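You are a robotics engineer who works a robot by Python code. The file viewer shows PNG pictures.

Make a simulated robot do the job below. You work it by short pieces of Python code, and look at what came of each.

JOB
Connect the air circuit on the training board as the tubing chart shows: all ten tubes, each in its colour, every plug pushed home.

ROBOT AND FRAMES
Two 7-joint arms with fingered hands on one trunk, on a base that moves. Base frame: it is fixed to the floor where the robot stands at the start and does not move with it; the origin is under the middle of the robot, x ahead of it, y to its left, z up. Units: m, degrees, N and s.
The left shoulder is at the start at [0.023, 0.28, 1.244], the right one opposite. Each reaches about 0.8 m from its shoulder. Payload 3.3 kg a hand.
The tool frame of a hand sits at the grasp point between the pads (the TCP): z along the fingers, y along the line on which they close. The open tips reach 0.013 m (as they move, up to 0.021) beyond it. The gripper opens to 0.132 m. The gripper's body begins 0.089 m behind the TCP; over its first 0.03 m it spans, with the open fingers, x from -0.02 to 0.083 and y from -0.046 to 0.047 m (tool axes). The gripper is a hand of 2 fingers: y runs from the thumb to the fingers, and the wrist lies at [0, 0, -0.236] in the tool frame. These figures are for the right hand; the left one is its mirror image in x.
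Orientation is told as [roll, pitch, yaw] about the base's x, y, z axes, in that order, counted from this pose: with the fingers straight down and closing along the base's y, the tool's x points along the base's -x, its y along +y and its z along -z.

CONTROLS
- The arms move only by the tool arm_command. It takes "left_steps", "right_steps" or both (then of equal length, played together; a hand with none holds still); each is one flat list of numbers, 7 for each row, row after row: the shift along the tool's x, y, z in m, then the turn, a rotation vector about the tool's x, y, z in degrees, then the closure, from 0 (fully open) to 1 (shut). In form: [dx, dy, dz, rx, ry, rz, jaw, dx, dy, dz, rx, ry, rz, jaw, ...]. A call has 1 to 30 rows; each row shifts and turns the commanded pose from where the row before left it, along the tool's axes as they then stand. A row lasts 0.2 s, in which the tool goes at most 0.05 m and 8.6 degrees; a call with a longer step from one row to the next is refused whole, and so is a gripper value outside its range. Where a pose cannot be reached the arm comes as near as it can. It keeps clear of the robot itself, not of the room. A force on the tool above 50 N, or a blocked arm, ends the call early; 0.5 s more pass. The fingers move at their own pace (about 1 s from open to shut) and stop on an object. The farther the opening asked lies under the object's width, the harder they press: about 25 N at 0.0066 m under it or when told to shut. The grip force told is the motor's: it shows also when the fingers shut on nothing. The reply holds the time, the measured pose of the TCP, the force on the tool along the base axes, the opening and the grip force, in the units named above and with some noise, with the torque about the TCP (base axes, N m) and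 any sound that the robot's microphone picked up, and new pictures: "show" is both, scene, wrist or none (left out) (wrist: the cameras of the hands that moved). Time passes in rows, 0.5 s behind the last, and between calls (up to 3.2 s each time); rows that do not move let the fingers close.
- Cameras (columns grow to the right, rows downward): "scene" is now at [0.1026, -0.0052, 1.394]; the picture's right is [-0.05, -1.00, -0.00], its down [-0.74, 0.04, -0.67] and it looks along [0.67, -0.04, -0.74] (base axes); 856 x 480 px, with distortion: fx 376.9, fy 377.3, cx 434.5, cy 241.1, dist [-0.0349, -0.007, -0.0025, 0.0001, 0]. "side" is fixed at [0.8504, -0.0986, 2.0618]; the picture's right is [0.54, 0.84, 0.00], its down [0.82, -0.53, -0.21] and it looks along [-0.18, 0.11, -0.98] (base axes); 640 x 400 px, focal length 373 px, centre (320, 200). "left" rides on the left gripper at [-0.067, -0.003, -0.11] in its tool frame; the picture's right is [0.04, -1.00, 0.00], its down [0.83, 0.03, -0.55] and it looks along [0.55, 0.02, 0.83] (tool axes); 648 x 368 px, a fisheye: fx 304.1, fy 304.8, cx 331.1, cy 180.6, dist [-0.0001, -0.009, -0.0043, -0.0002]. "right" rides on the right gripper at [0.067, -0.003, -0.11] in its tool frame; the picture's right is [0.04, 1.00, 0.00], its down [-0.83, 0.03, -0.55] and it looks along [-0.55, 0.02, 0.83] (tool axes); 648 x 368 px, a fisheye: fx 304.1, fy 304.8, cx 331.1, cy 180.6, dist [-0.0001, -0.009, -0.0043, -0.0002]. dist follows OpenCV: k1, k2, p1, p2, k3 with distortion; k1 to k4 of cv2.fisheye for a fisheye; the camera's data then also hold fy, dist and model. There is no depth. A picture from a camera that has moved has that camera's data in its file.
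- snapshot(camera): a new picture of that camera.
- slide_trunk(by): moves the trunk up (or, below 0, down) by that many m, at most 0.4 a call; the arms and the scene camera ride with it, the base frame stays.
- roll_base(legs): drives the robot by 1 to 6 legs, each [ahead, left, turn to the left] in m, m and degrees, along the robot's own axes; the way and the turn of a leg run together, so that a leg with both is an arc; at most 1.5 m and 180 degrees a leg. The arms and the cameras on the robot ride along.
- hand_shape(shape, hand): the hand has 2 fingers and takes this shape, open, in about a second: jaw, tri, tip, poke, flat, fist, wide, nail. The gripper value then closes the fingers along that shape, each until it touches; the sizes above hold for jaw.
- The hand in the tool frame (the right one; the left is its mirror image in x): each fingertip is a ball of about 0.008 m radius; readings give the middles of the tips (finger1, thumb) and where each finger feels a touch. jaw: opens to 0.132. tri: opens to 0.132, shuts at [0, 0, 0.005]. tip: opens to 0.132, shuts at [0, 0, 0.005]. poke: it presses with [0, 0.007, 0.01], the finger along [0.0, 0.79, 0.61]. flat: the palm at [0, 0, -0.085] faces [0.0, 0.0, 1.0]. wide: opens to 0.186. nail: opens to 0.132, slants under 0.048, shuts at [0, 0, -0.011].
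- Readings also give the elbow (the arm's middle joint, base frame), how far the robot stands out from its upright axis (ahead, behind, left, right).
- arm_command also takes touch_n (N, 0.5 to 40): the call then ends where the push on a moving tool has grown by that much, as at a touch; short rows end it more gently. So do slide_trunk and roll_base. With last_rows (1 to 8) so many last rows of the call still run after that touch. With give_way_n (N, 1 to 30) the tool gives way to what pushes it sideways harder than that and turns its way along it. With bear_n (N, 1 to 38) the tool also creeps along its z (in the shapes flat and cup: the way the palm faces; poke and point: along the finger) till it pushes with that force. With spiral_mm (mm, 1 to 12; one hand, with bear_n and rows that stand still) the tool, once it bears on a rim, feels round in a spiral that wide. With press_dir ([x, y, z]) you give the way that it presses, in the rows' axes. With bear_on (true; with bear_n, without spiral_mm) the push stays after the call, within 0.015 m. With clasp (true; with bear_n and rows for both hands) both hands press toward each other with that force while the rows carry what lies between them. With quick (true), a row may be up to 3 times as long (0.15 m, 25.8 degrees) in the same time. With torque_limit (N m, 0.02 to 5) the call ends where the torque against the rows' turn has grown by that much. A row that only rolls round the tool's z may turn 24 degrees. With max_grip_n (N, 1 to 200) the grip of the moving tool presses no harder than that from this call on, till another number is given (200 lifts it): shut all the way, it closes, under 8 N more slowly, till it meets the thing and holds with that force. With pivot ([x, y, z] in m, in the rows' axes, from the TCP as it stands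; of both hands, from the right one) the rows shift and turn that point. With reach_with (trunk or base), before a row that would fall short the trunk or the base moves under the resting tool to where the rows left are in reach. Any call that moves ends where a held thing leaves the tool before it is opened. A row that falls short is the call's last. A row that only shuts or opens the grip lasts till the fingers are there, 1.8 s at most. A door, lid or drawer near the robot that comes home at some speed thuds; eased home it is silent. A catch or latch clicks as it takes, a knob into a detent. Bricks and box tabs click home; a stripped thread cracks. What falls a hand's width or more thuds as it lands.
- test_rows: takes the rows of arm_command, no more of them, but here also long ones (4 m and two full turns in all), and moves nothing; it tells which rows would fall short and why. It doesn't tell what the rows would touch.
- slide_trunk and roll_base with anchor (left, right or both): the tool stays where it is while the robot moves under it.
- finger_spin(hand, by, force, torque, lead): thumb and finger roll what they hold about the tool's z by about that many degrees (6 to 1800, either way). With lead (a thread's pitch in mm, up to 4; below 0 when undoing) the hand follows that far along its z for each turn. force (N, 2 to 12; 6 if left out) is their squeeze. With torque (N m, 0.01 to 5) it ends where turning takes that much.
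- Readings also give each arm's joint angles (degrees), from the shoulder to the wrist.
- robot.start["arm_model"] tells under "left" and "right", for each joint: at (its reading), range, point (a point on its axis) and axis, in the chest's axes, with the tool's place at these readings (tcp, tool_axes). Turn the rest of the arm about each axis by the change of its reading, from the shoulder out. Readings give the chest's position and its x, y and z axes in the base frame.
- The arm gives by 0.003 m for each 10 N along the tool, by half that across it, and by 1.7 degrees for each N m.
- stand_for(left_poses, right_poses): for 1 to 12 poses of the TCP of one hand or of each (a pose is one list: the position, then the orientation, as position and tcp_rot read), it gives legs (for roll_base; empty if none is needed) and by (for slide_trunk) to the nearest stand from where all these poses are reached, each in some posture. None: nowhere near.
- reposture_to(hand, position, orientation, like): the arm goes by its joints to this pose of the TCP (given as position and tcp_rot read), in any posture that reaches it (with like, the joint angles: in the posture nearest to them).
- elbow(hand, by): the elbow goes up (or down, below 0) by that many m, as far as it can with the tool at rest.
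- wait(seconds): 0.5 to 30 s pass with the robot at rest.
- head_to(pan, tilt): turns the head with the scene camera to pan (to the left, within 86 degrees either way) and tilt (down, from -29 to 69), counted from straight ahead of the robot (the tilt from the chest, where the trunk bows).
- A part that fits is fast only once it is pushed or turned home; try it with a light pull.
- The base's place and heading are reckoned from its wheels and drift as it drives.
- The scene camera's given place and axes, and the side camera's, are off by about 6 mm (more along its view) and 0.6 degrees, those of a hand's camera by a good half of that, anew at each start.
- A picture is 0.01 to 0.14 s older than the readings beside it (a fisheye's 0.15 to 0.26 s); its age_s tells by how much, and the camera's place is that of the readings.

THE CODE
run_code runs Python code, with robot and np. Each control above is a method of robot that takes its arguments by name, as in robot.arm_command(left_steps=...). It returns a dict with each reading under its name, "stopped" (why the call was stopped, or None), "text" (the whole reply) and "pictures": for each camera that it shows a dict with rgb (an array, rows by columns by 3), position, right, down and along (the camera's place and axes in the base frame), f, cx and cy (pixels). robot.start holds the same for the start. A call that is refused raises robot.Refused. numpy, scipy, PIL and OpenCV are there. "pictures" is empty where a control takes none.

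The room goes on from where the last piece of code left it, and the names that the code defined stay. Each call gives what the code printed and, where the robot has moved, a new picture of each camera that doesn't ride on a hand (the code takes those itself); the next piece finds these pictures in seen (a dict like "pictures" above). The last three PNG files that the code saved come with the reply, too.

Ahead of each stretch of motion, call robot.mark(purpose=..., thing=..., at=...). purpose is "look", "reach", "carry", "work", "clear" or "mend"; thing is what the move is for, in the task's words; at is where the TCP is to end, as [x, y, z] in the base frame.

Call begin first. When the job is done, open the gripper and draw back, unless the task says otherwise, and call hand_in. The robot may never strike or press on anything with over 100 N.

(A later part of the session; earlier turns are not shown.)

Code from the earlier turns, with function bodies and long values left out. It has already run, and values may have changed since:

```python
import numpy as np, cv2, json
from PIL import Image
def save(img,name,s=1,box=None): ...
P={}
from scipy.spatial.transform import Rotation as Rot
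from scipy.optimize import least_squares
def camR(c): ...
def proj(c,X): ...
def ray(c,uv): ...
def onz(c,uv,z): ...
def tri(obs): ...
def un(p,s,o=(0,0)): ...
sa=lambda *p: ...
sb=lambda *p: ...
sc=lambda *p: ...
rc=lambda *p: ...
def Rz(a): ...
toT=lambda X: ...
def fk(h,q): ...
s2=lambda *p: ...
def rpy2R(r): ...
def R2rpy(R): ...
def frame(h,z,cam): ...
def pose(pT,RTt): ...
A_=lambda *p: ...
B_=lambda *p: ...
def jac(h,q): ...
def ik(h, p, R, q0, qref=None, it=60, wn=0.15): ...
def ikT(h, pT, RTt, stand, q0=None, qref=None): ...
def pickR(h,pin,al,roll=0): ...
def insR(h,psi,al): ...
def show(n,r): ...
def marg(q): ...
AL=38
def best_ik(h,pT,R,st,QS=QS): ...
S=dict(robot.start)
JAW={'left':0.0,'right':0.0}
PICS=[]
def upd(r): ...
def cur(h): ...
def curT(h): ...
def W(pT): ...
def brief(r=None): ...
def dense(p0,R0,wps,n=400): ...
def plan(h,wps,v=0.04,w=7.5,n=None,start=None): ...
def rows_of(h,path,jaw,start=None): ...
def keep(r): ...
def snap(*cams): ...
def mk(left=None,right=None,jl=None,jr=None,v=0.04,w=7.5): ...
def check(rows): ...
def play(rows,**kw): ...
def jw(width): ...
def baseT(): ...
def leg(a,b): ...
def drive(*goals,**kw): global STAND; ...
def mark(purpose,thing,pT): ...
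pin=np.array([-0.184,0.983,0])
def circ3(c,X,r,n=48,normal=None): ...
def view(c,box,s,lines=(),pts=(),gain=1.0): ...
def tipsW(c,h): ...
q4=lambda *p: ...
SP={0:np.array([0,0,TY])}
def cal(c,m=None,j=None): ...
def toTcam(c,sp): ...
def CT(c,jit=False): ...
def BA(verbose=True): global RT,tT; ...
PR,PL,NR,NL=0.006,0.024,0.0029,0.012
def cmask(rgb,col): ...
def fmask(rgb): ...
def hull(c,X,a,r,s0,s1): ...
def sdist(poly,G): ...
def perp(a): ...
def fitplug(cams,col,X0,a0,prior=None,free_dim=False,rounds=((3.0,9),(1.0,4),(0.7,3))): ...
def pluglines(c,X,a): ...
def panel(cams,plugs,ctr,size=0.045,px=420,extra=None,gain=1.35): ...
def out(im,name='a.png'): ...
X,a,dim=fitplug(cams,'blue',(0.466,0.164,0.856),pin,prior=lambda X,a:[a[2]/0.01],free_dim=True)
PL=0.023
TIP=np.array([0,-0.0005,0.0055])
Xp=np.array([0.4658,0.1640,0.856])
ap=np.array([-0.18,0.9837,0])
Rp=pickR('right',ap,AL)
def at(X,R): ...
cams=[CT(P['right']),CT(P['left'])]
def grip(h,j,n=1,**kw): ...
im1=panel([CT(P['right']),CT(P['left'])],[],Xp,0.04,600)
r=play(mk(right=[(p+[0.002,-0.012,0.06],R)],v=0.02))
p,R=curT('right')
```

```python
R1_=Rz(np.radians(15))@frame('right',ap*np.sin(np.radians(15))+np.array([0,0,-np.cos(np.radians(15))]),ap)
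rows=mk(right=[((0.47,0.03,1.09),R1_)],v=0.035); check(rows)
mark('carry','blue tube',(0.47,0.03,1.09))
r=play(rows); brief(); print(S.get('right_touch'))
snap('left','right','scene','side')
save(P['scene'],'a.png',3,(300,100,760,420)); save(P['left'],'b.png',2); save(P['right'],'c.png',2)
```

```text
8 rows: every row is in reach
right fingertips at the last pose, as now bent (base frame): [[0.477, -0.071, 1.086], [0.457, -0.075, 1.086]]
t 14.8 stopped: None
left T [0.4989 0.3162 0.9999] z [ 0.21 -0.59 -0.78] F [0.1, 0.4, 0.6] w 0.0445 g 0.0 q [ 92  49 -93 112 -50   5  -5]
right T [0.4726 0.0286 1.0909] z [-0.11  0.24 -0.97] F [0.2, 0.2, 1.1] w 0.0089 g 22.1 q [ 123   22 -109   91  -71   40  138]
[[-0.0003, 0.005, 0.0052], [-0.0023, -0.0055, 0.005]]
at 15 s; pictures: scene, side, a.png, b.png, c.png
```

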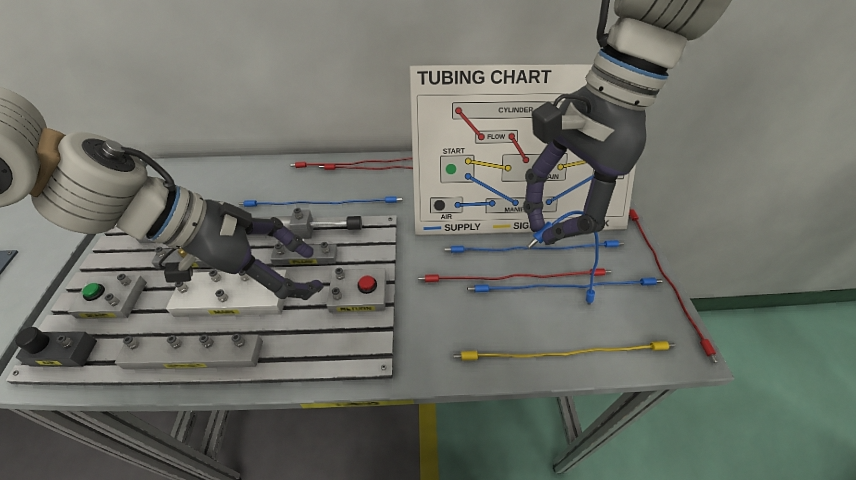

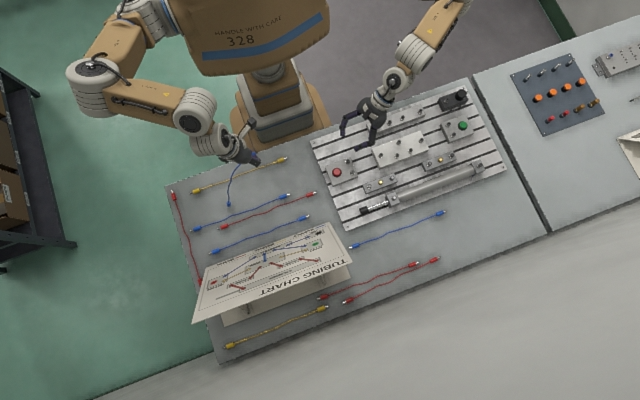

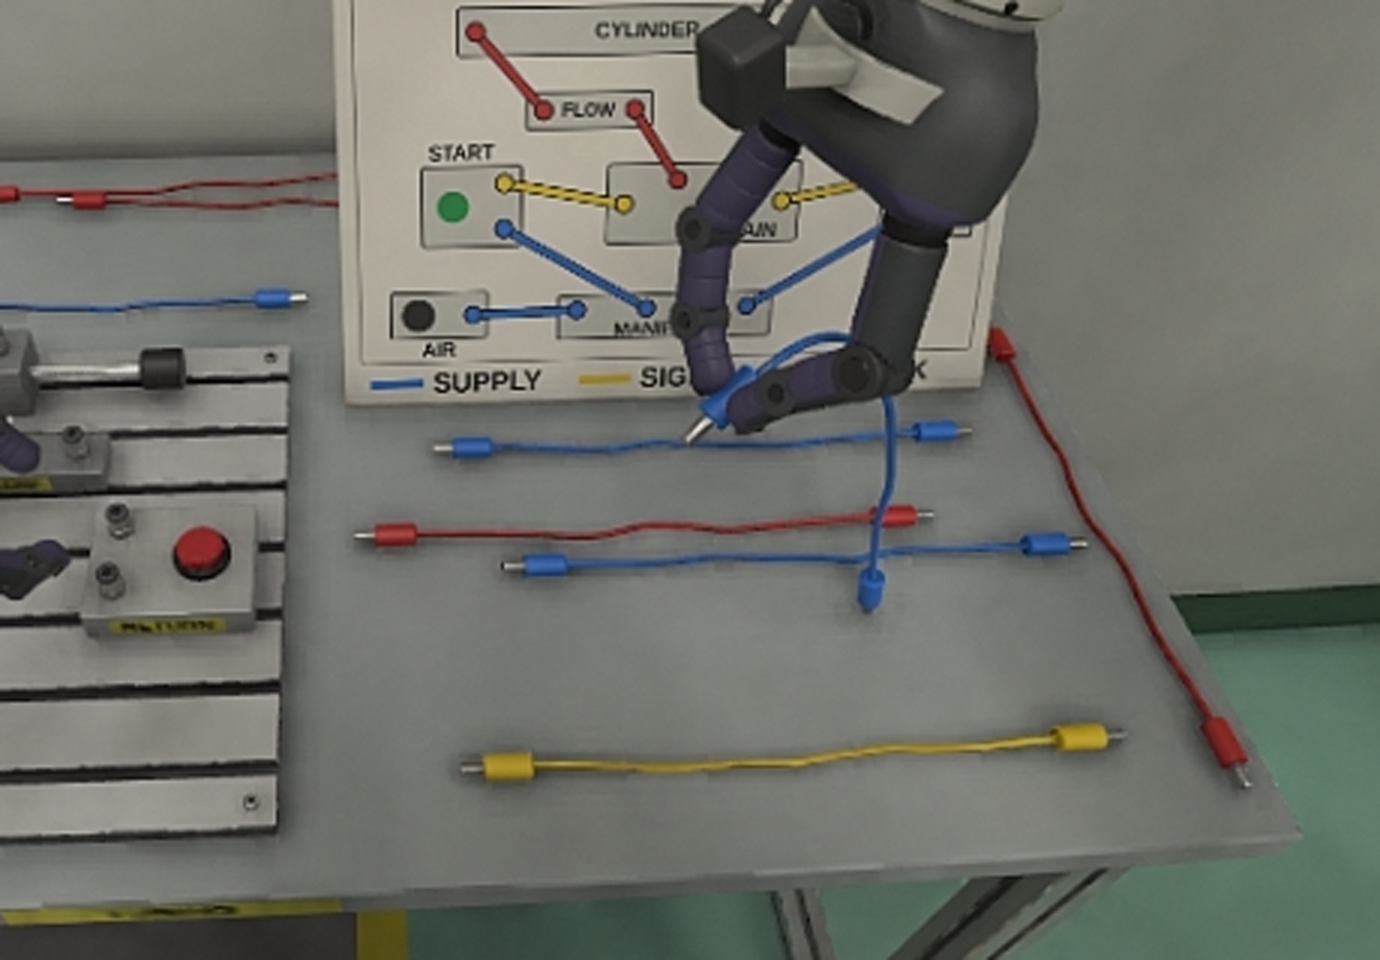

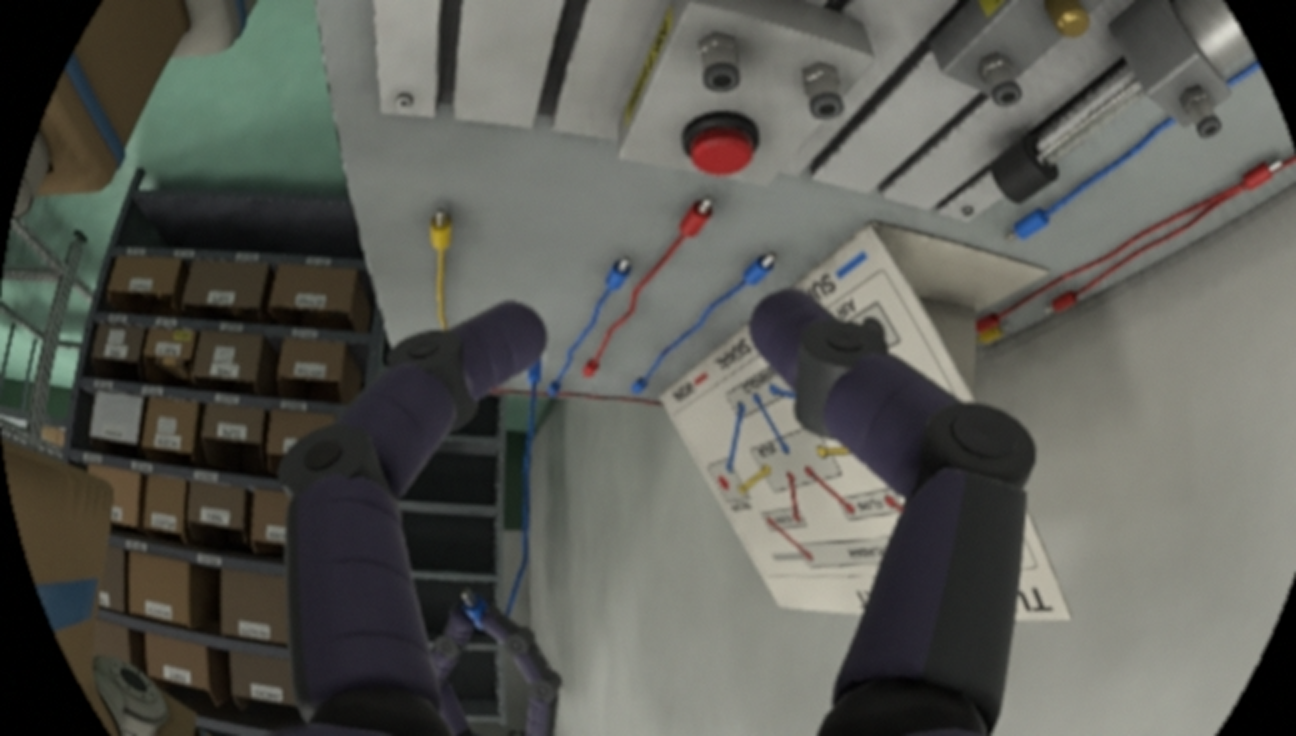

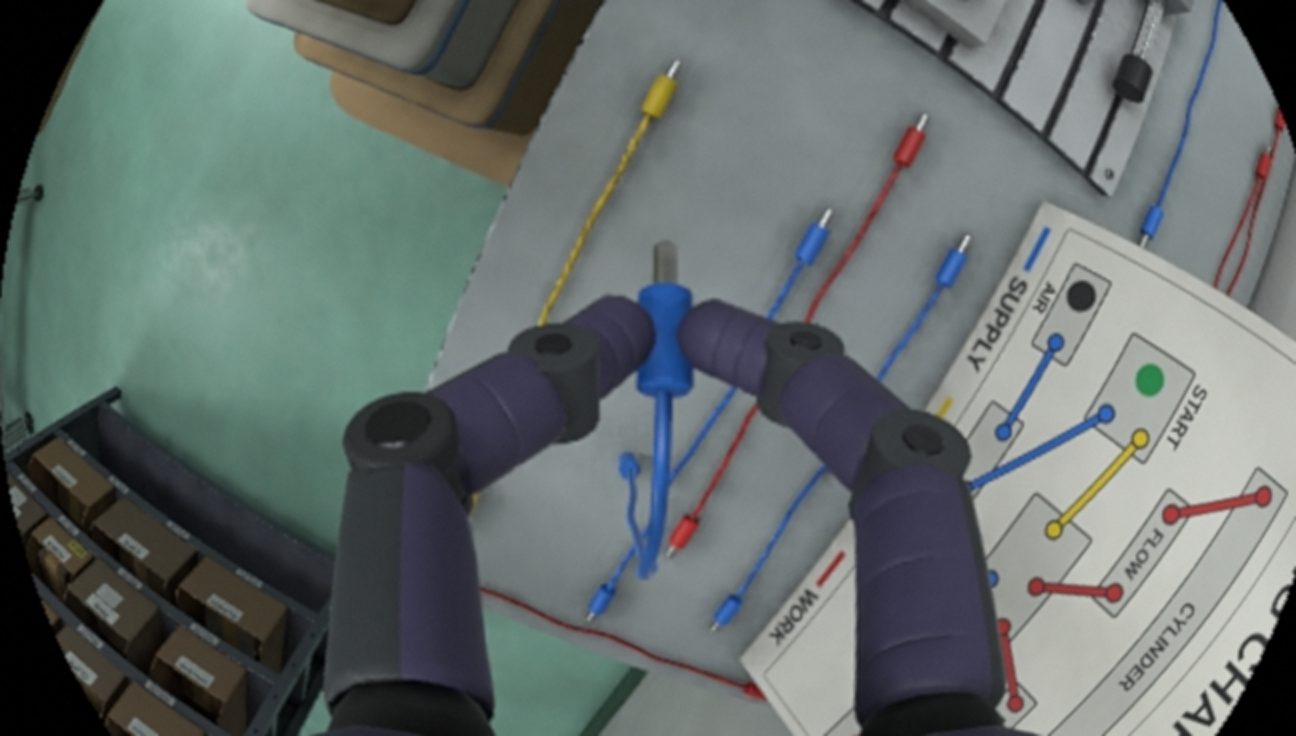

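```python
print(tri([(CT(P['scene']),un((871,592),3,(300,100))),(CT(P['right']),un((628,464),2)),(CT(P['left']),un((535,372),2))]))
R2_=insR('right',68,AL)
Rm=insR('right',-10,15)
print(np.degrees(Rot.from_matrix(Rm@curT('right')[1].T).as_rotvec()),np.degrees(Rot.from_matrix(R2_@Rm.T).as_rotvec()))
rows=mk(right=[((0.48,0.02,1.125),Rm),((0.49,0.02,1.14),R2_)],v=0.035); t=check(rows)
if 'every row' in t['text']:
    mark('carry','blue tube',(0.49,0.02,1.14))
    r=play(rows); brief(); print(S.get('right_touch'))
    snap('left','right','scene','side')
    save(P['scene'],'a.png',3,(250,60,710,380)); save(P['left'],'b.png',2); save(P['right'],'c.png',2)
```

```text
(array([ 0.5179, -0.1089,  0.8767]), [array([-0.9, -1.7]), array([-1.1,  0.7]), array([-0.8, -0.9])])
[-18.9512 -24.9828  53.4366] [ 12.0498 -21.7385  76.8811]
21 rows: every row is in reach
right fingertips at the last pose, as now bent (base frame): [[0.477, -0.079, 1.136], [0.493, -0.09, 1.136]]
STOP stopped in row 15 (right hand): the held thing left the tool; the commanded pose is now the measured one
t 18.5 stopped: stopped in row 15 (right hand): the held thing left the tool; the commanded pose is now the measured one
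left T [0.499  0.3164 0.9989] z [ 0.21 -0.58 -0.79] F [-0.2, 0.4, 1.1] w 0.0445 g 0.0 q [ 92  49 -93 112 -50   5  -5]
right T [0.4826 0.0228 1.132 ] z [ 0.38  0.13 -0.91] F [0.4, -0.1, -0.4] w 0.0001 g 14.1 q [ 141   26 -113  120  -60   15   79]
[[-0.0003, 0.005, 0.0052], [-0.0023, -0.0055, 0.005]]
at 19 s; pictures: scene, side, a.png, b.png, c.png
```

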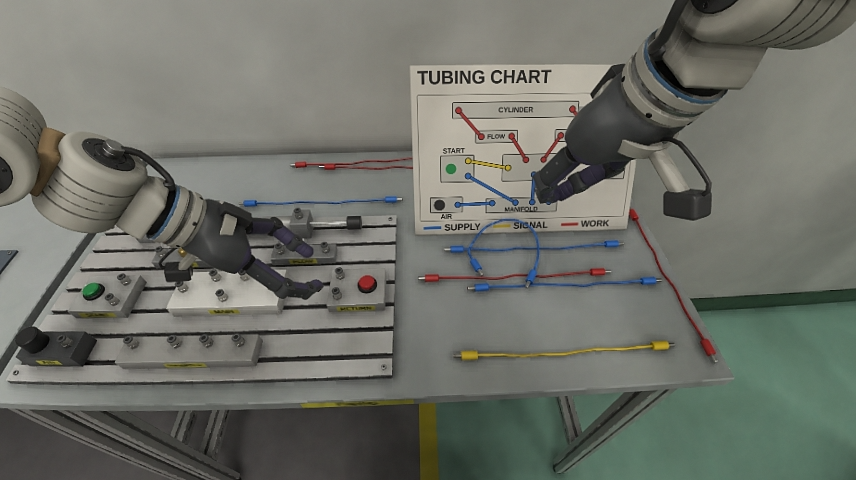

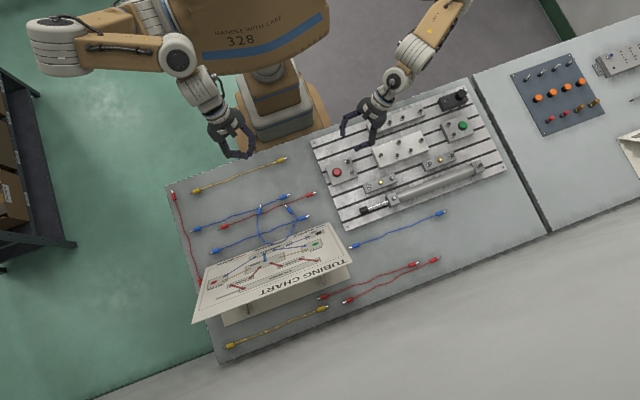

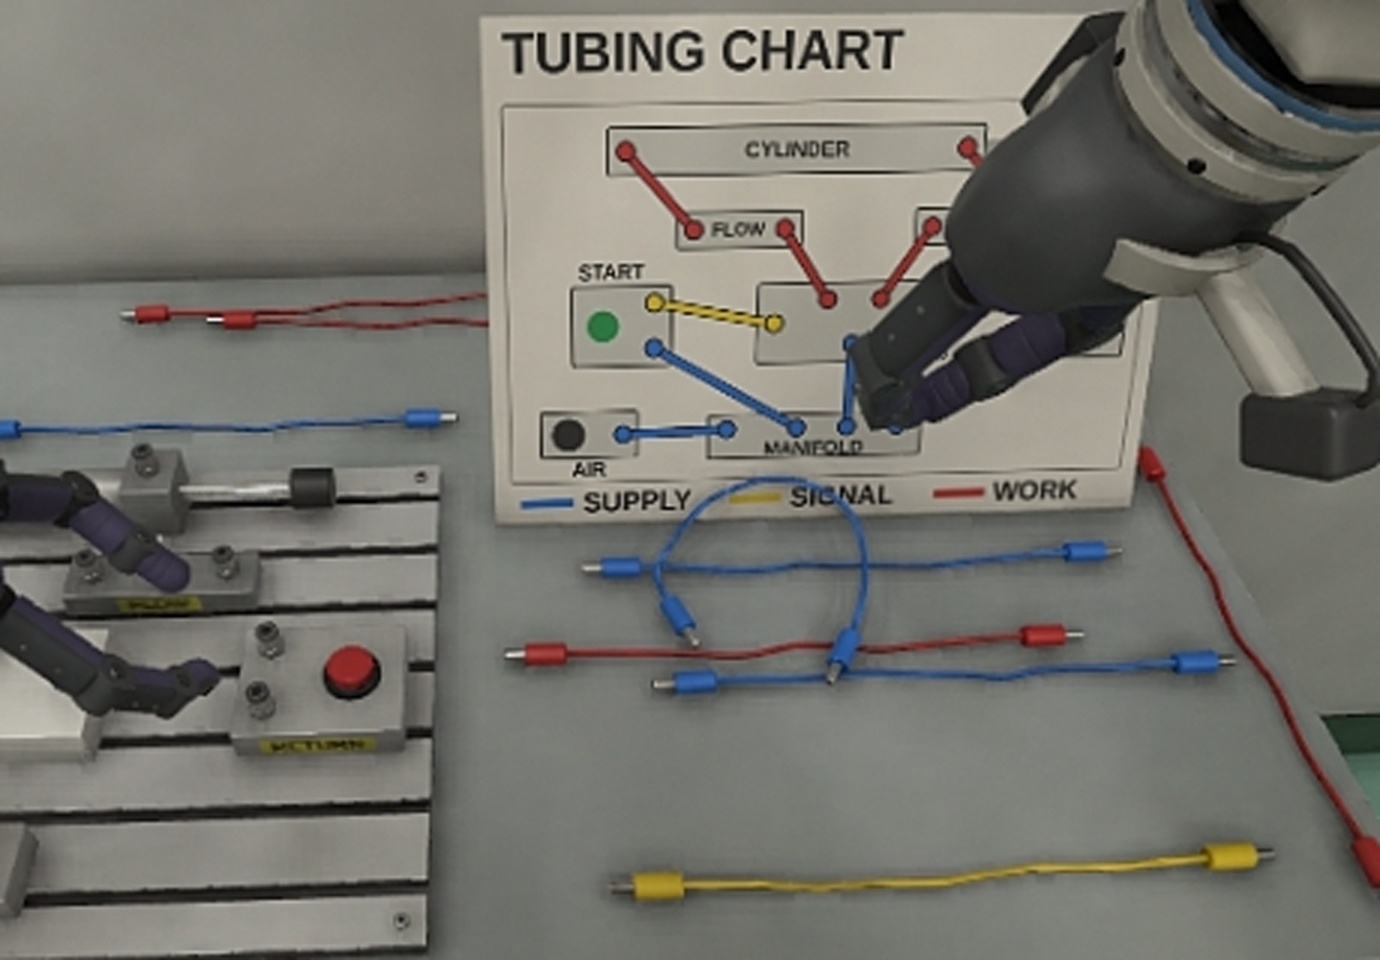

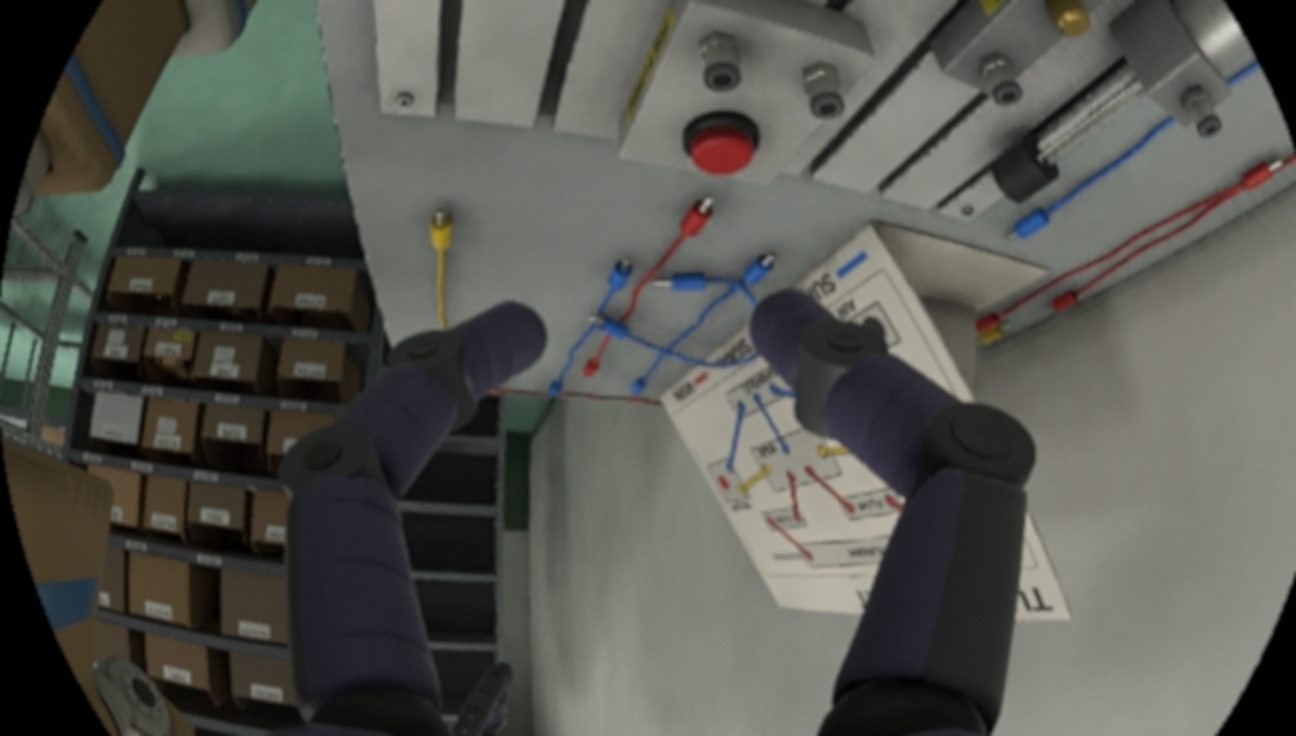

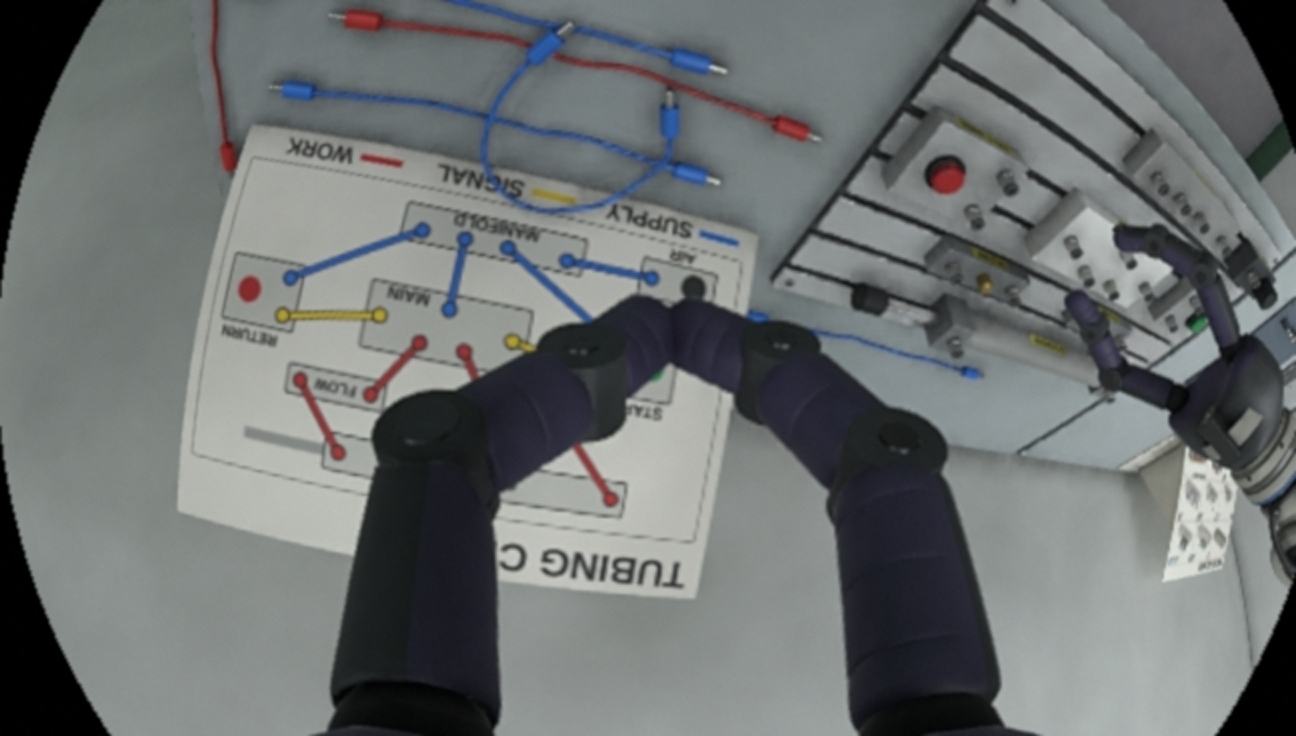

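```python
print([(p['id'],p['cam'],p['S']['time']) for p in PICS[12:]])
def toolT(c,h):
    s=c['S']; sp=SP[c['stand']]; R=Rz(sp[2]); return (np.array(s[h+'_position'])-[sp[0],sp[1],0])@R, R.T@rpy2R(s[h+'_tcp_rot'])
def inhand_fit(cs,h,col,x0=None,a0=None,**kw):
    p,R=toolT(cs[0],h); sgn=1 if h=='right' else -1
    x0=TIP if x0 is None else x0; a0=np.array([sgn*np.sin(np.radians(AL)),0,np.cos(np.radians(AL))]) if a0 is None else a0
    X,a=fitplug([CT(c) for c in cs],col,p+R@x0,R@a0,prior=lambda X,a:np.r_[(X-p-R@x0)/0.02,(a-R@a0)/1.0],rounds=((2.0,6),(1.0,4),(0.7,3)),**kw)
    xl,al=R.T@(X-p),R.T@a
    print(h,'in hand',(xl*1e3).round(1),'alpha %.1f side %.1f'%(np.degrees(np.arctan2(sgn*al[0],al[2])),np.degrees(np.arcsin(al[1]))))
    return X,a,xl,al
ims=[]
for ids in [(15,14),(17,18),(20,19,21)]:
    cs=[PICS[i] for i in ids]; X,a,xl,al=inhand_fit(cs,'right','blue')
    im=panel([CT(c) for c in cs],[(X,a)],X,0.028,460); ims.append(np.pad(im,((0,0),(0,1380-im.shape[1]),(0,0))))
out(ims)
```

```text
[(12, 'left', 9.2), (13, 'right', 9.2), (14, 'left', 11.3), (15, 'right', 11.3), (16, 'left', 12.7), (17, 'right', 12.7), (18, 'scene', 12.7), (19, 'left', 14.8), (20, 'right', 14.8), (21, 'scene', 14.8), (22, 'side', 14.8), (23, 'left', 18.5), (24, 'right', 18.5), (25, 'scene', 18.5), (26, 'side', 18.5)]
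right in hand [-0.8  0.5  5.5] alpha 40.0 side -2.3
right in hand [-3.  -1.1  4.9] alpha 35.3 side -1.4
right in hand [-1.1 -2.1  6.3] alpha 37.3 side -1.3
at 19 s; pictures: a.png
```

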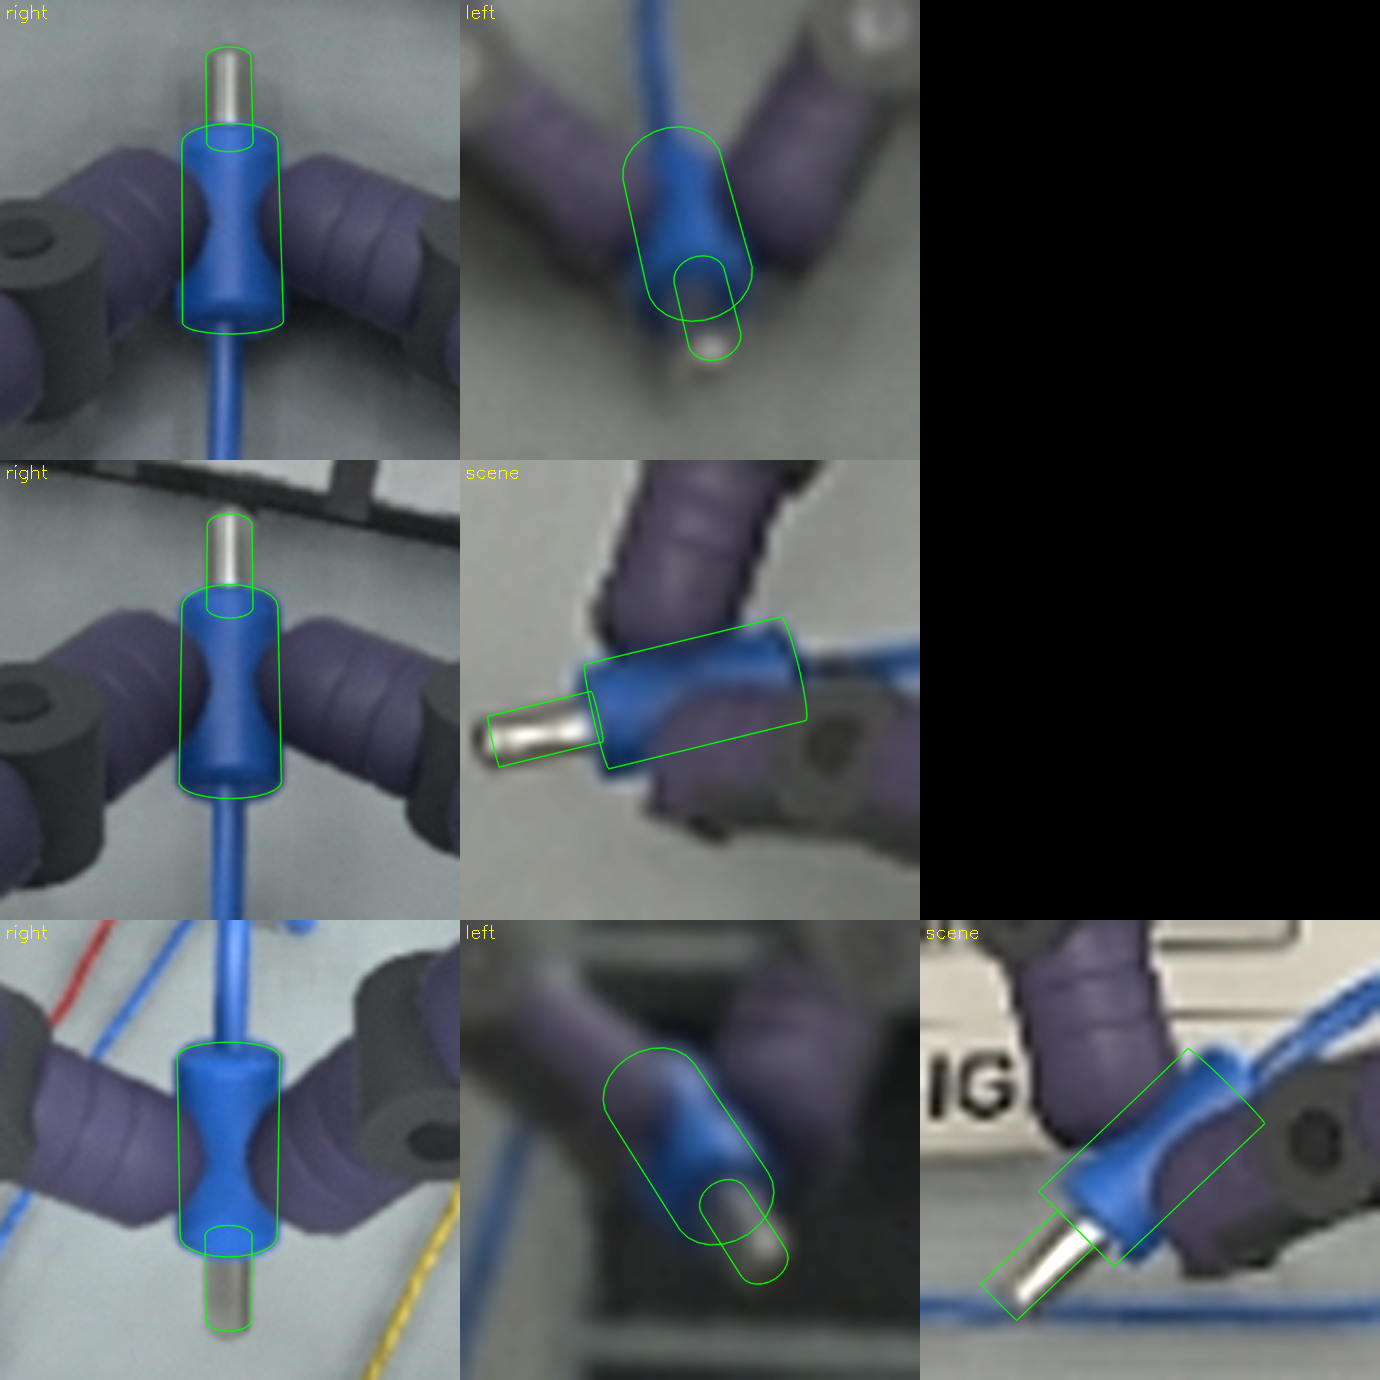

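```python
for i in [13,15,17,20,24]:
    s=PICS[i]['S']; print(i,s['time'],s['right_fingertips'],s['right_grip_width'],s['right_finger_force'],s.get('right_touch'))
print(r['text'])
c=PICS[13]
out([view(PICS[13],(255,70,465,230),7,gain=1.5)],'a.png')
out([view(PICS[12],(170,30,330,150),9,gain=1.6)],'b.png')
out([view(PICS[25],(230,215,345,310),12,gain=1.7)],'c.png')
```

```text
13 9.2 [[-0.0011, 0.021, 0.0046], [0.0004, -0.0222, 0.005]] 0.0268 0.0 None
15 11.3 [[-0.0003, 0.0095, 0.0044], [0.0, -0.0112, 0.0033]] 0.0092 21.9 [[-0.0007, 0.0056, 0.0049], [-0.0022, -0.0059, 0.0058]]
17 12.7 [[-0.0003, 0.0095, 0.0044], [0.0, -0.0112, 0.0033]] 0.0091 21.9 [[-0.0001, 0.0048, 0.0055], [-0.0022, -0.0063, 0.0055]]
20 14.8 [[0.0002, 0.0091, 0.0045], [0.0, -0.0112, 0.0033]] 0.0089 22.1 [[-0.0003, 0.005, 0.0052], [-0.0023, -0.0055, 0.005]]
24 18.5 [[-0.0002, 0.0068, 0.0048], [-0.0005, -0.0073, 0.0048]] 0.0001 14.1 [[-0.0003, 0.005, 0.0052], [-0.0023, -0.0055, 0.005]]
time: 18.5
left_position: [0.555, 0.2006, 0.9989]
left_tcp_rot: [0.3, 38.2, 98.2]
left_contact_force: [-0.2, 0.4, 1.1]
left_torque: [0.01, -0.03, -0.01]
left_grip_width: 0.0445
left_finger_force: 0.0
left_shape: jaw
left_fingertips: [[0.0005, 0.0303, 0.005], [-0.0005, -0.0315, 0.0051]]
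left_joint angles: [92.5, 48.7, -93.0, 111.9, -49.9, 4.8, -5.3]
left_elbow: [0.4393, 0.5719, 1.2483]
right_position: [0.4777, -0.0831, 1.132]
right_tcp_rot: [0.7, -24.0, 5.6]
right_contact_force: [0.4, -0.1, -0.4]
right_torque: [-0.02, 0.03, 0.0]
right_grip_width: 0.0001
right_finger_force: 14.1
right_shape: jaw
right_fingertips: [[-0.0002, 0.0068, 0.0048], [-0.0005, -0.0073, 0.0048]]
right_joint angles: [141.0, 25.8, -113.2, 120.5, -60.5, 14.9, 78.9]
right_elbow: [0.2337, -0.2694, 1.4463]
right joints allow a turn about the tool's z of: [90.0, -250.0]
trunk travel left (down, up): [-0.526, 0.235]
robot x, y, heading: [0.1115, 0.1496, -12.0]
stands out: [0.483, 0.308, 0.544, 0.448]
chest position: [0.1199, 0.1487, 1.2439]
chest axes: [[0.9788, -0.2041, -0.0181], [0.2041, 0.9789, -0.0013], [0.018, -0.0024, 0.9998]]
head pan, tilt: [-3.0, 47.4]
stopped in row 15 (right hand): the held thing left the tool; the commanded pose is now the measured one
at 19 s; pictures: a.png, b.png, c.png
```

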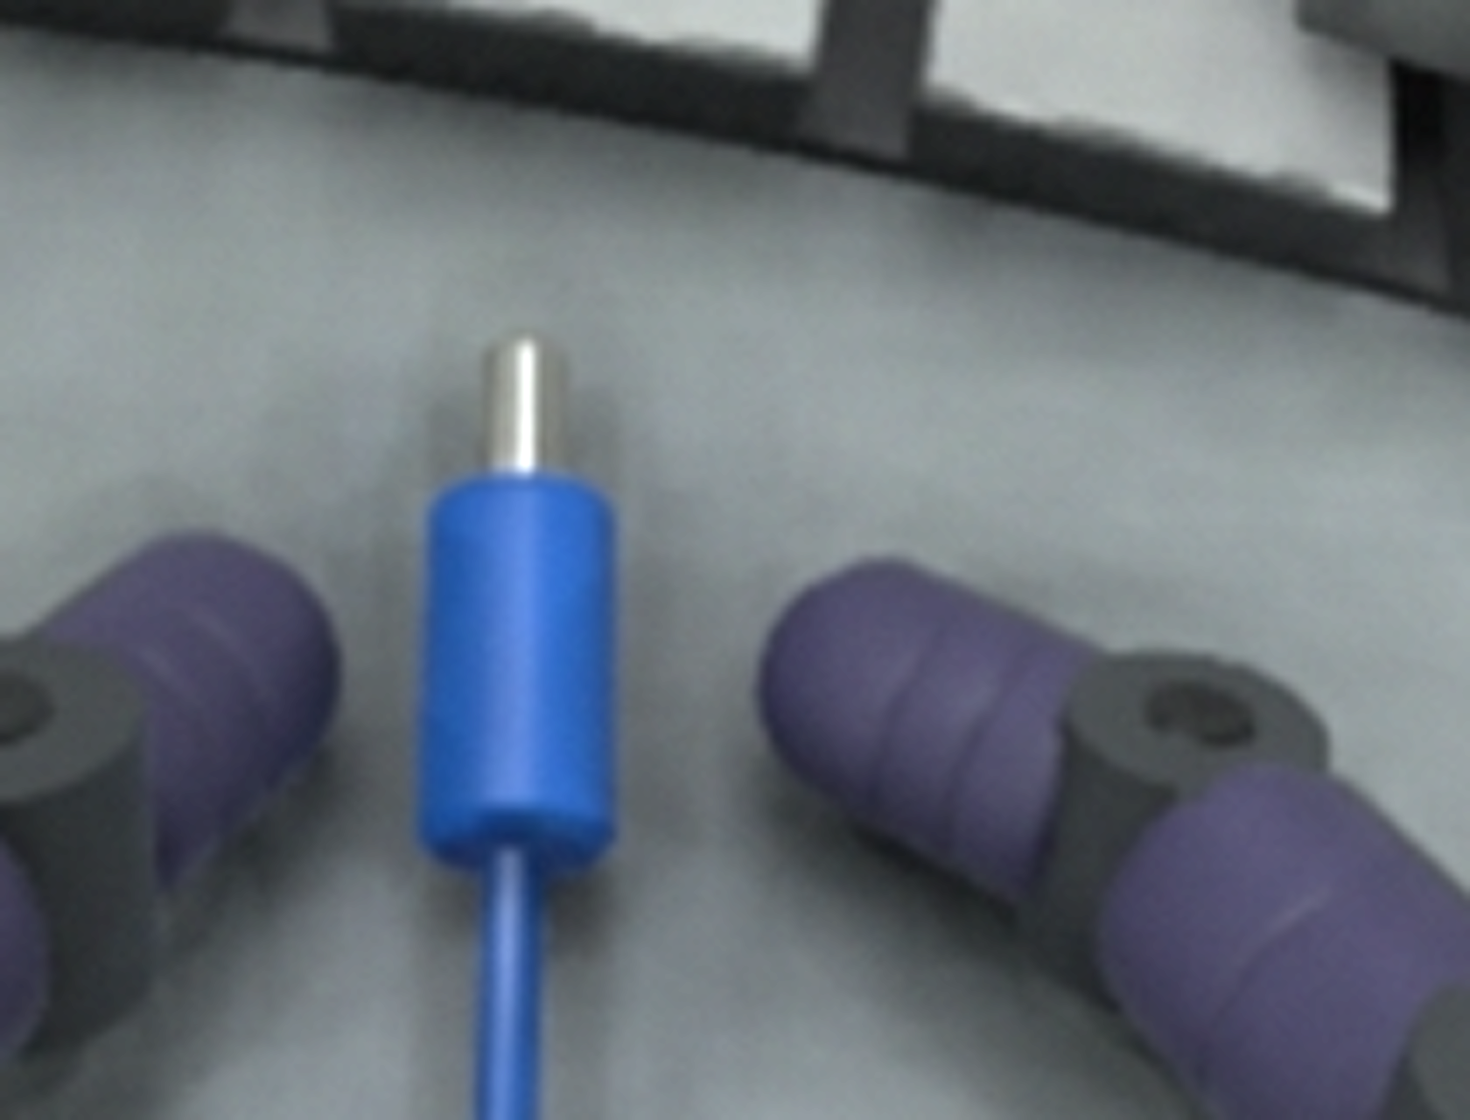

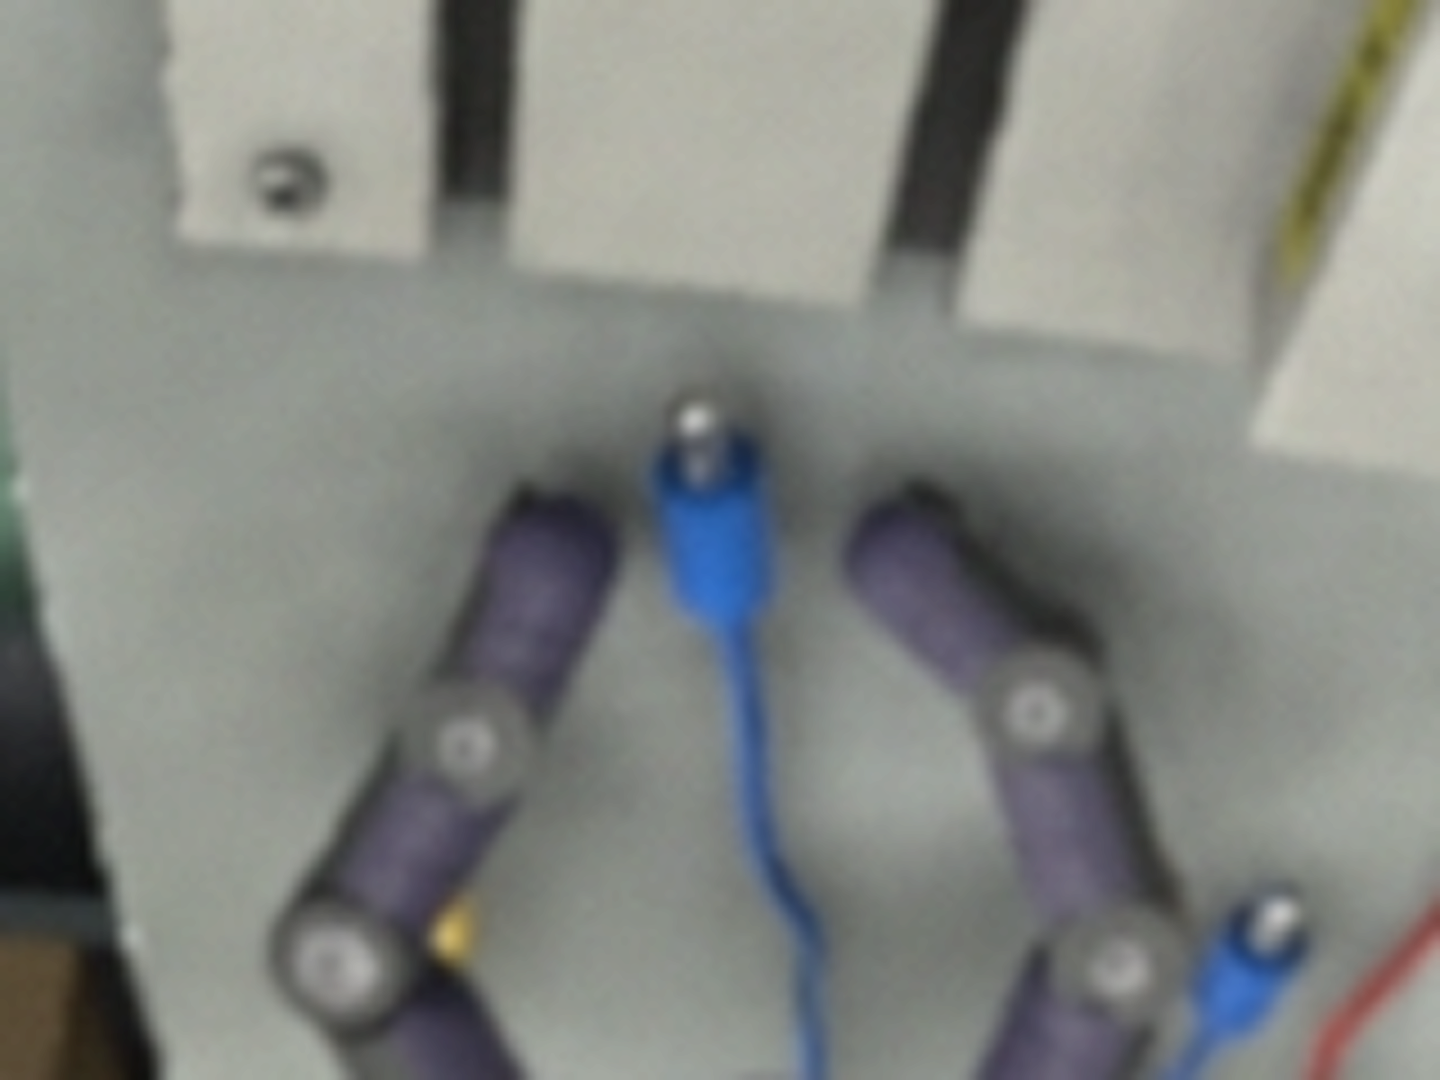

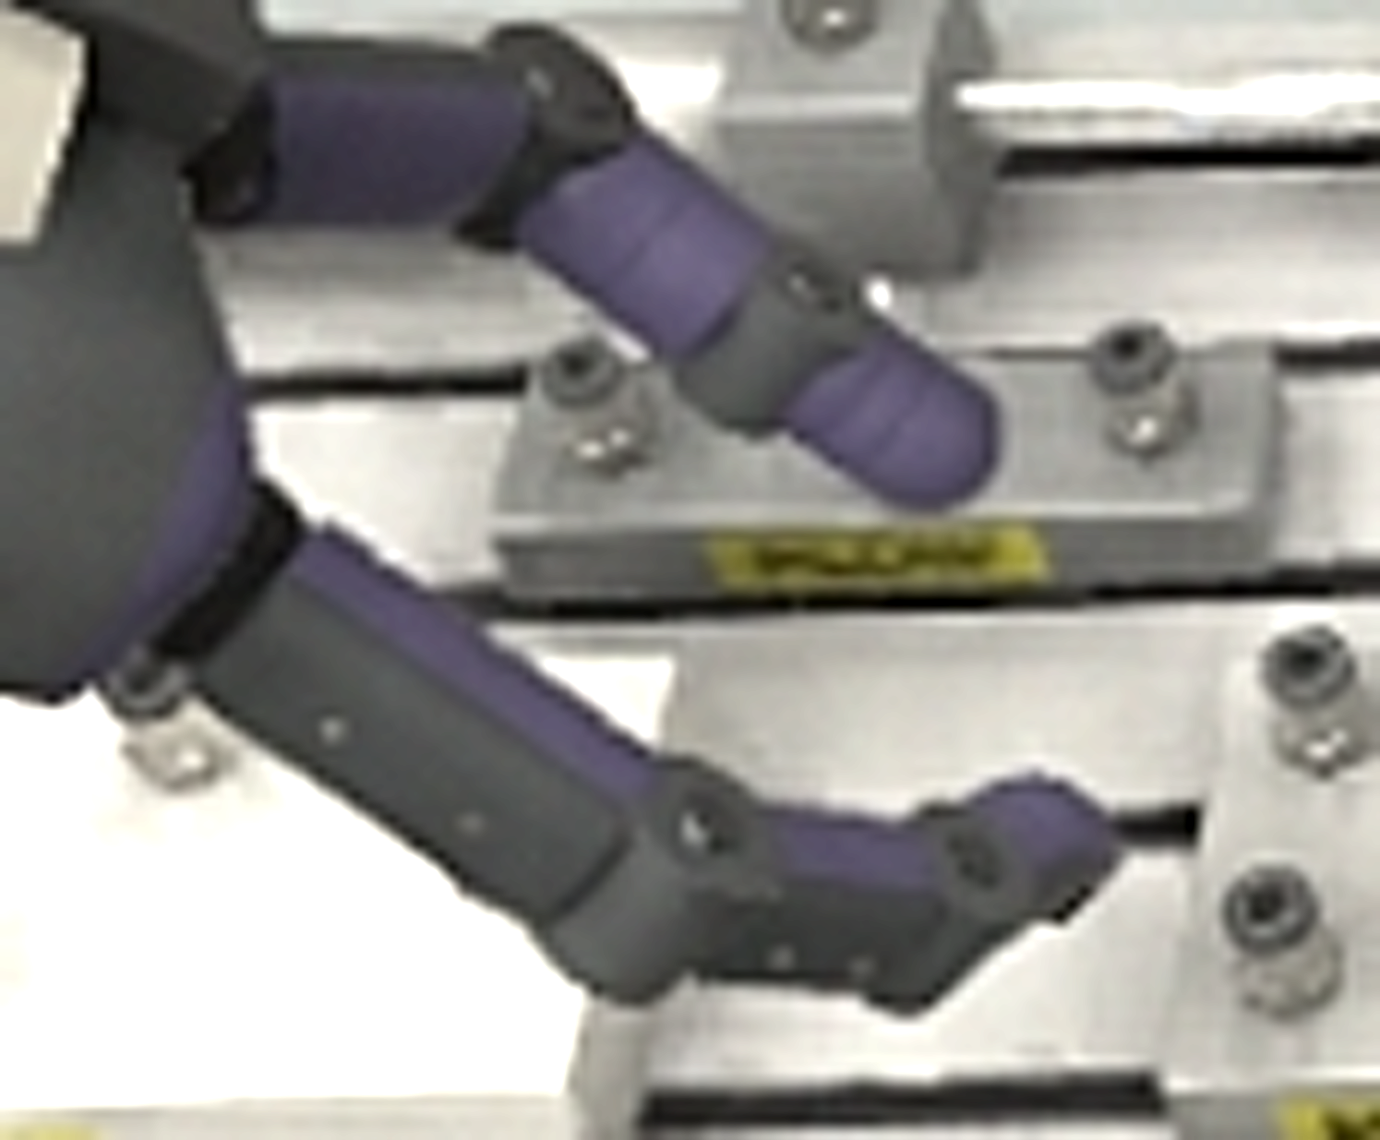

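```python
for i in [15,17,20]:
    m=cmask(PICS[i]['rgb'],'blue')[130:210,310:355]
    w=m.sum(1); print(i,np.round(w[8:72:2],1))
    col=m[:,13:17].mean(1); col2=m[:,28:32].mean(1); cc=m[:30,18:27].mean(1)
    print('  top',130+30-cc.sum(),'bottom',130+55+(col[55:].sum()+col2[55:].sum())/2)
out(np.hstack([view(PICS[i],(300,115,365,210),8,gain=1.4) for i in [15,17,20]]))
```

```text
15 [ 0.   1.7 18.7 24.3 26.4 27.1 27.5 27.  25.2 22.4 19.8 18.  16.9 16.  16.1 15.9 17.9 19.9 21.  23.6 26.1 28.5 30.4 32.7 32.8 33.1 32.4 31.4 29.1 23.4 15.7
 10.8]
  top 141.28746132273497 bottom 199.2335008689537
17 [ 0.   0.2 16.1 23.4 25.8 26.4 26.5 26.6 24.7 21.3 18.8 16.7 15.4 14.5 13.9 15.2 16.1 18.  19.8 22.1 24.  26.9 28.8 28.4 27.5 27.9 27.6 27.4 25.4 19.3 10.9
  8. ]
  top 141.63943399438034 bottom 197.53198774380326
20 [ 0.   0.8 14.5 22.5 25.8 26.5 26.7 26.6 24.6 21.3 18.5 16.6 14.9 13.7 13.  13.2 13.8 14.7 16.8 18.4 20.9 23.8 26.6 29.3 28.3 28.  27.9 27.8 26.3 22.5 12.8
  8.5]
  top 141.31482829743146 bottom 198.21930711263832
at 19 s; pictures: a.png
```

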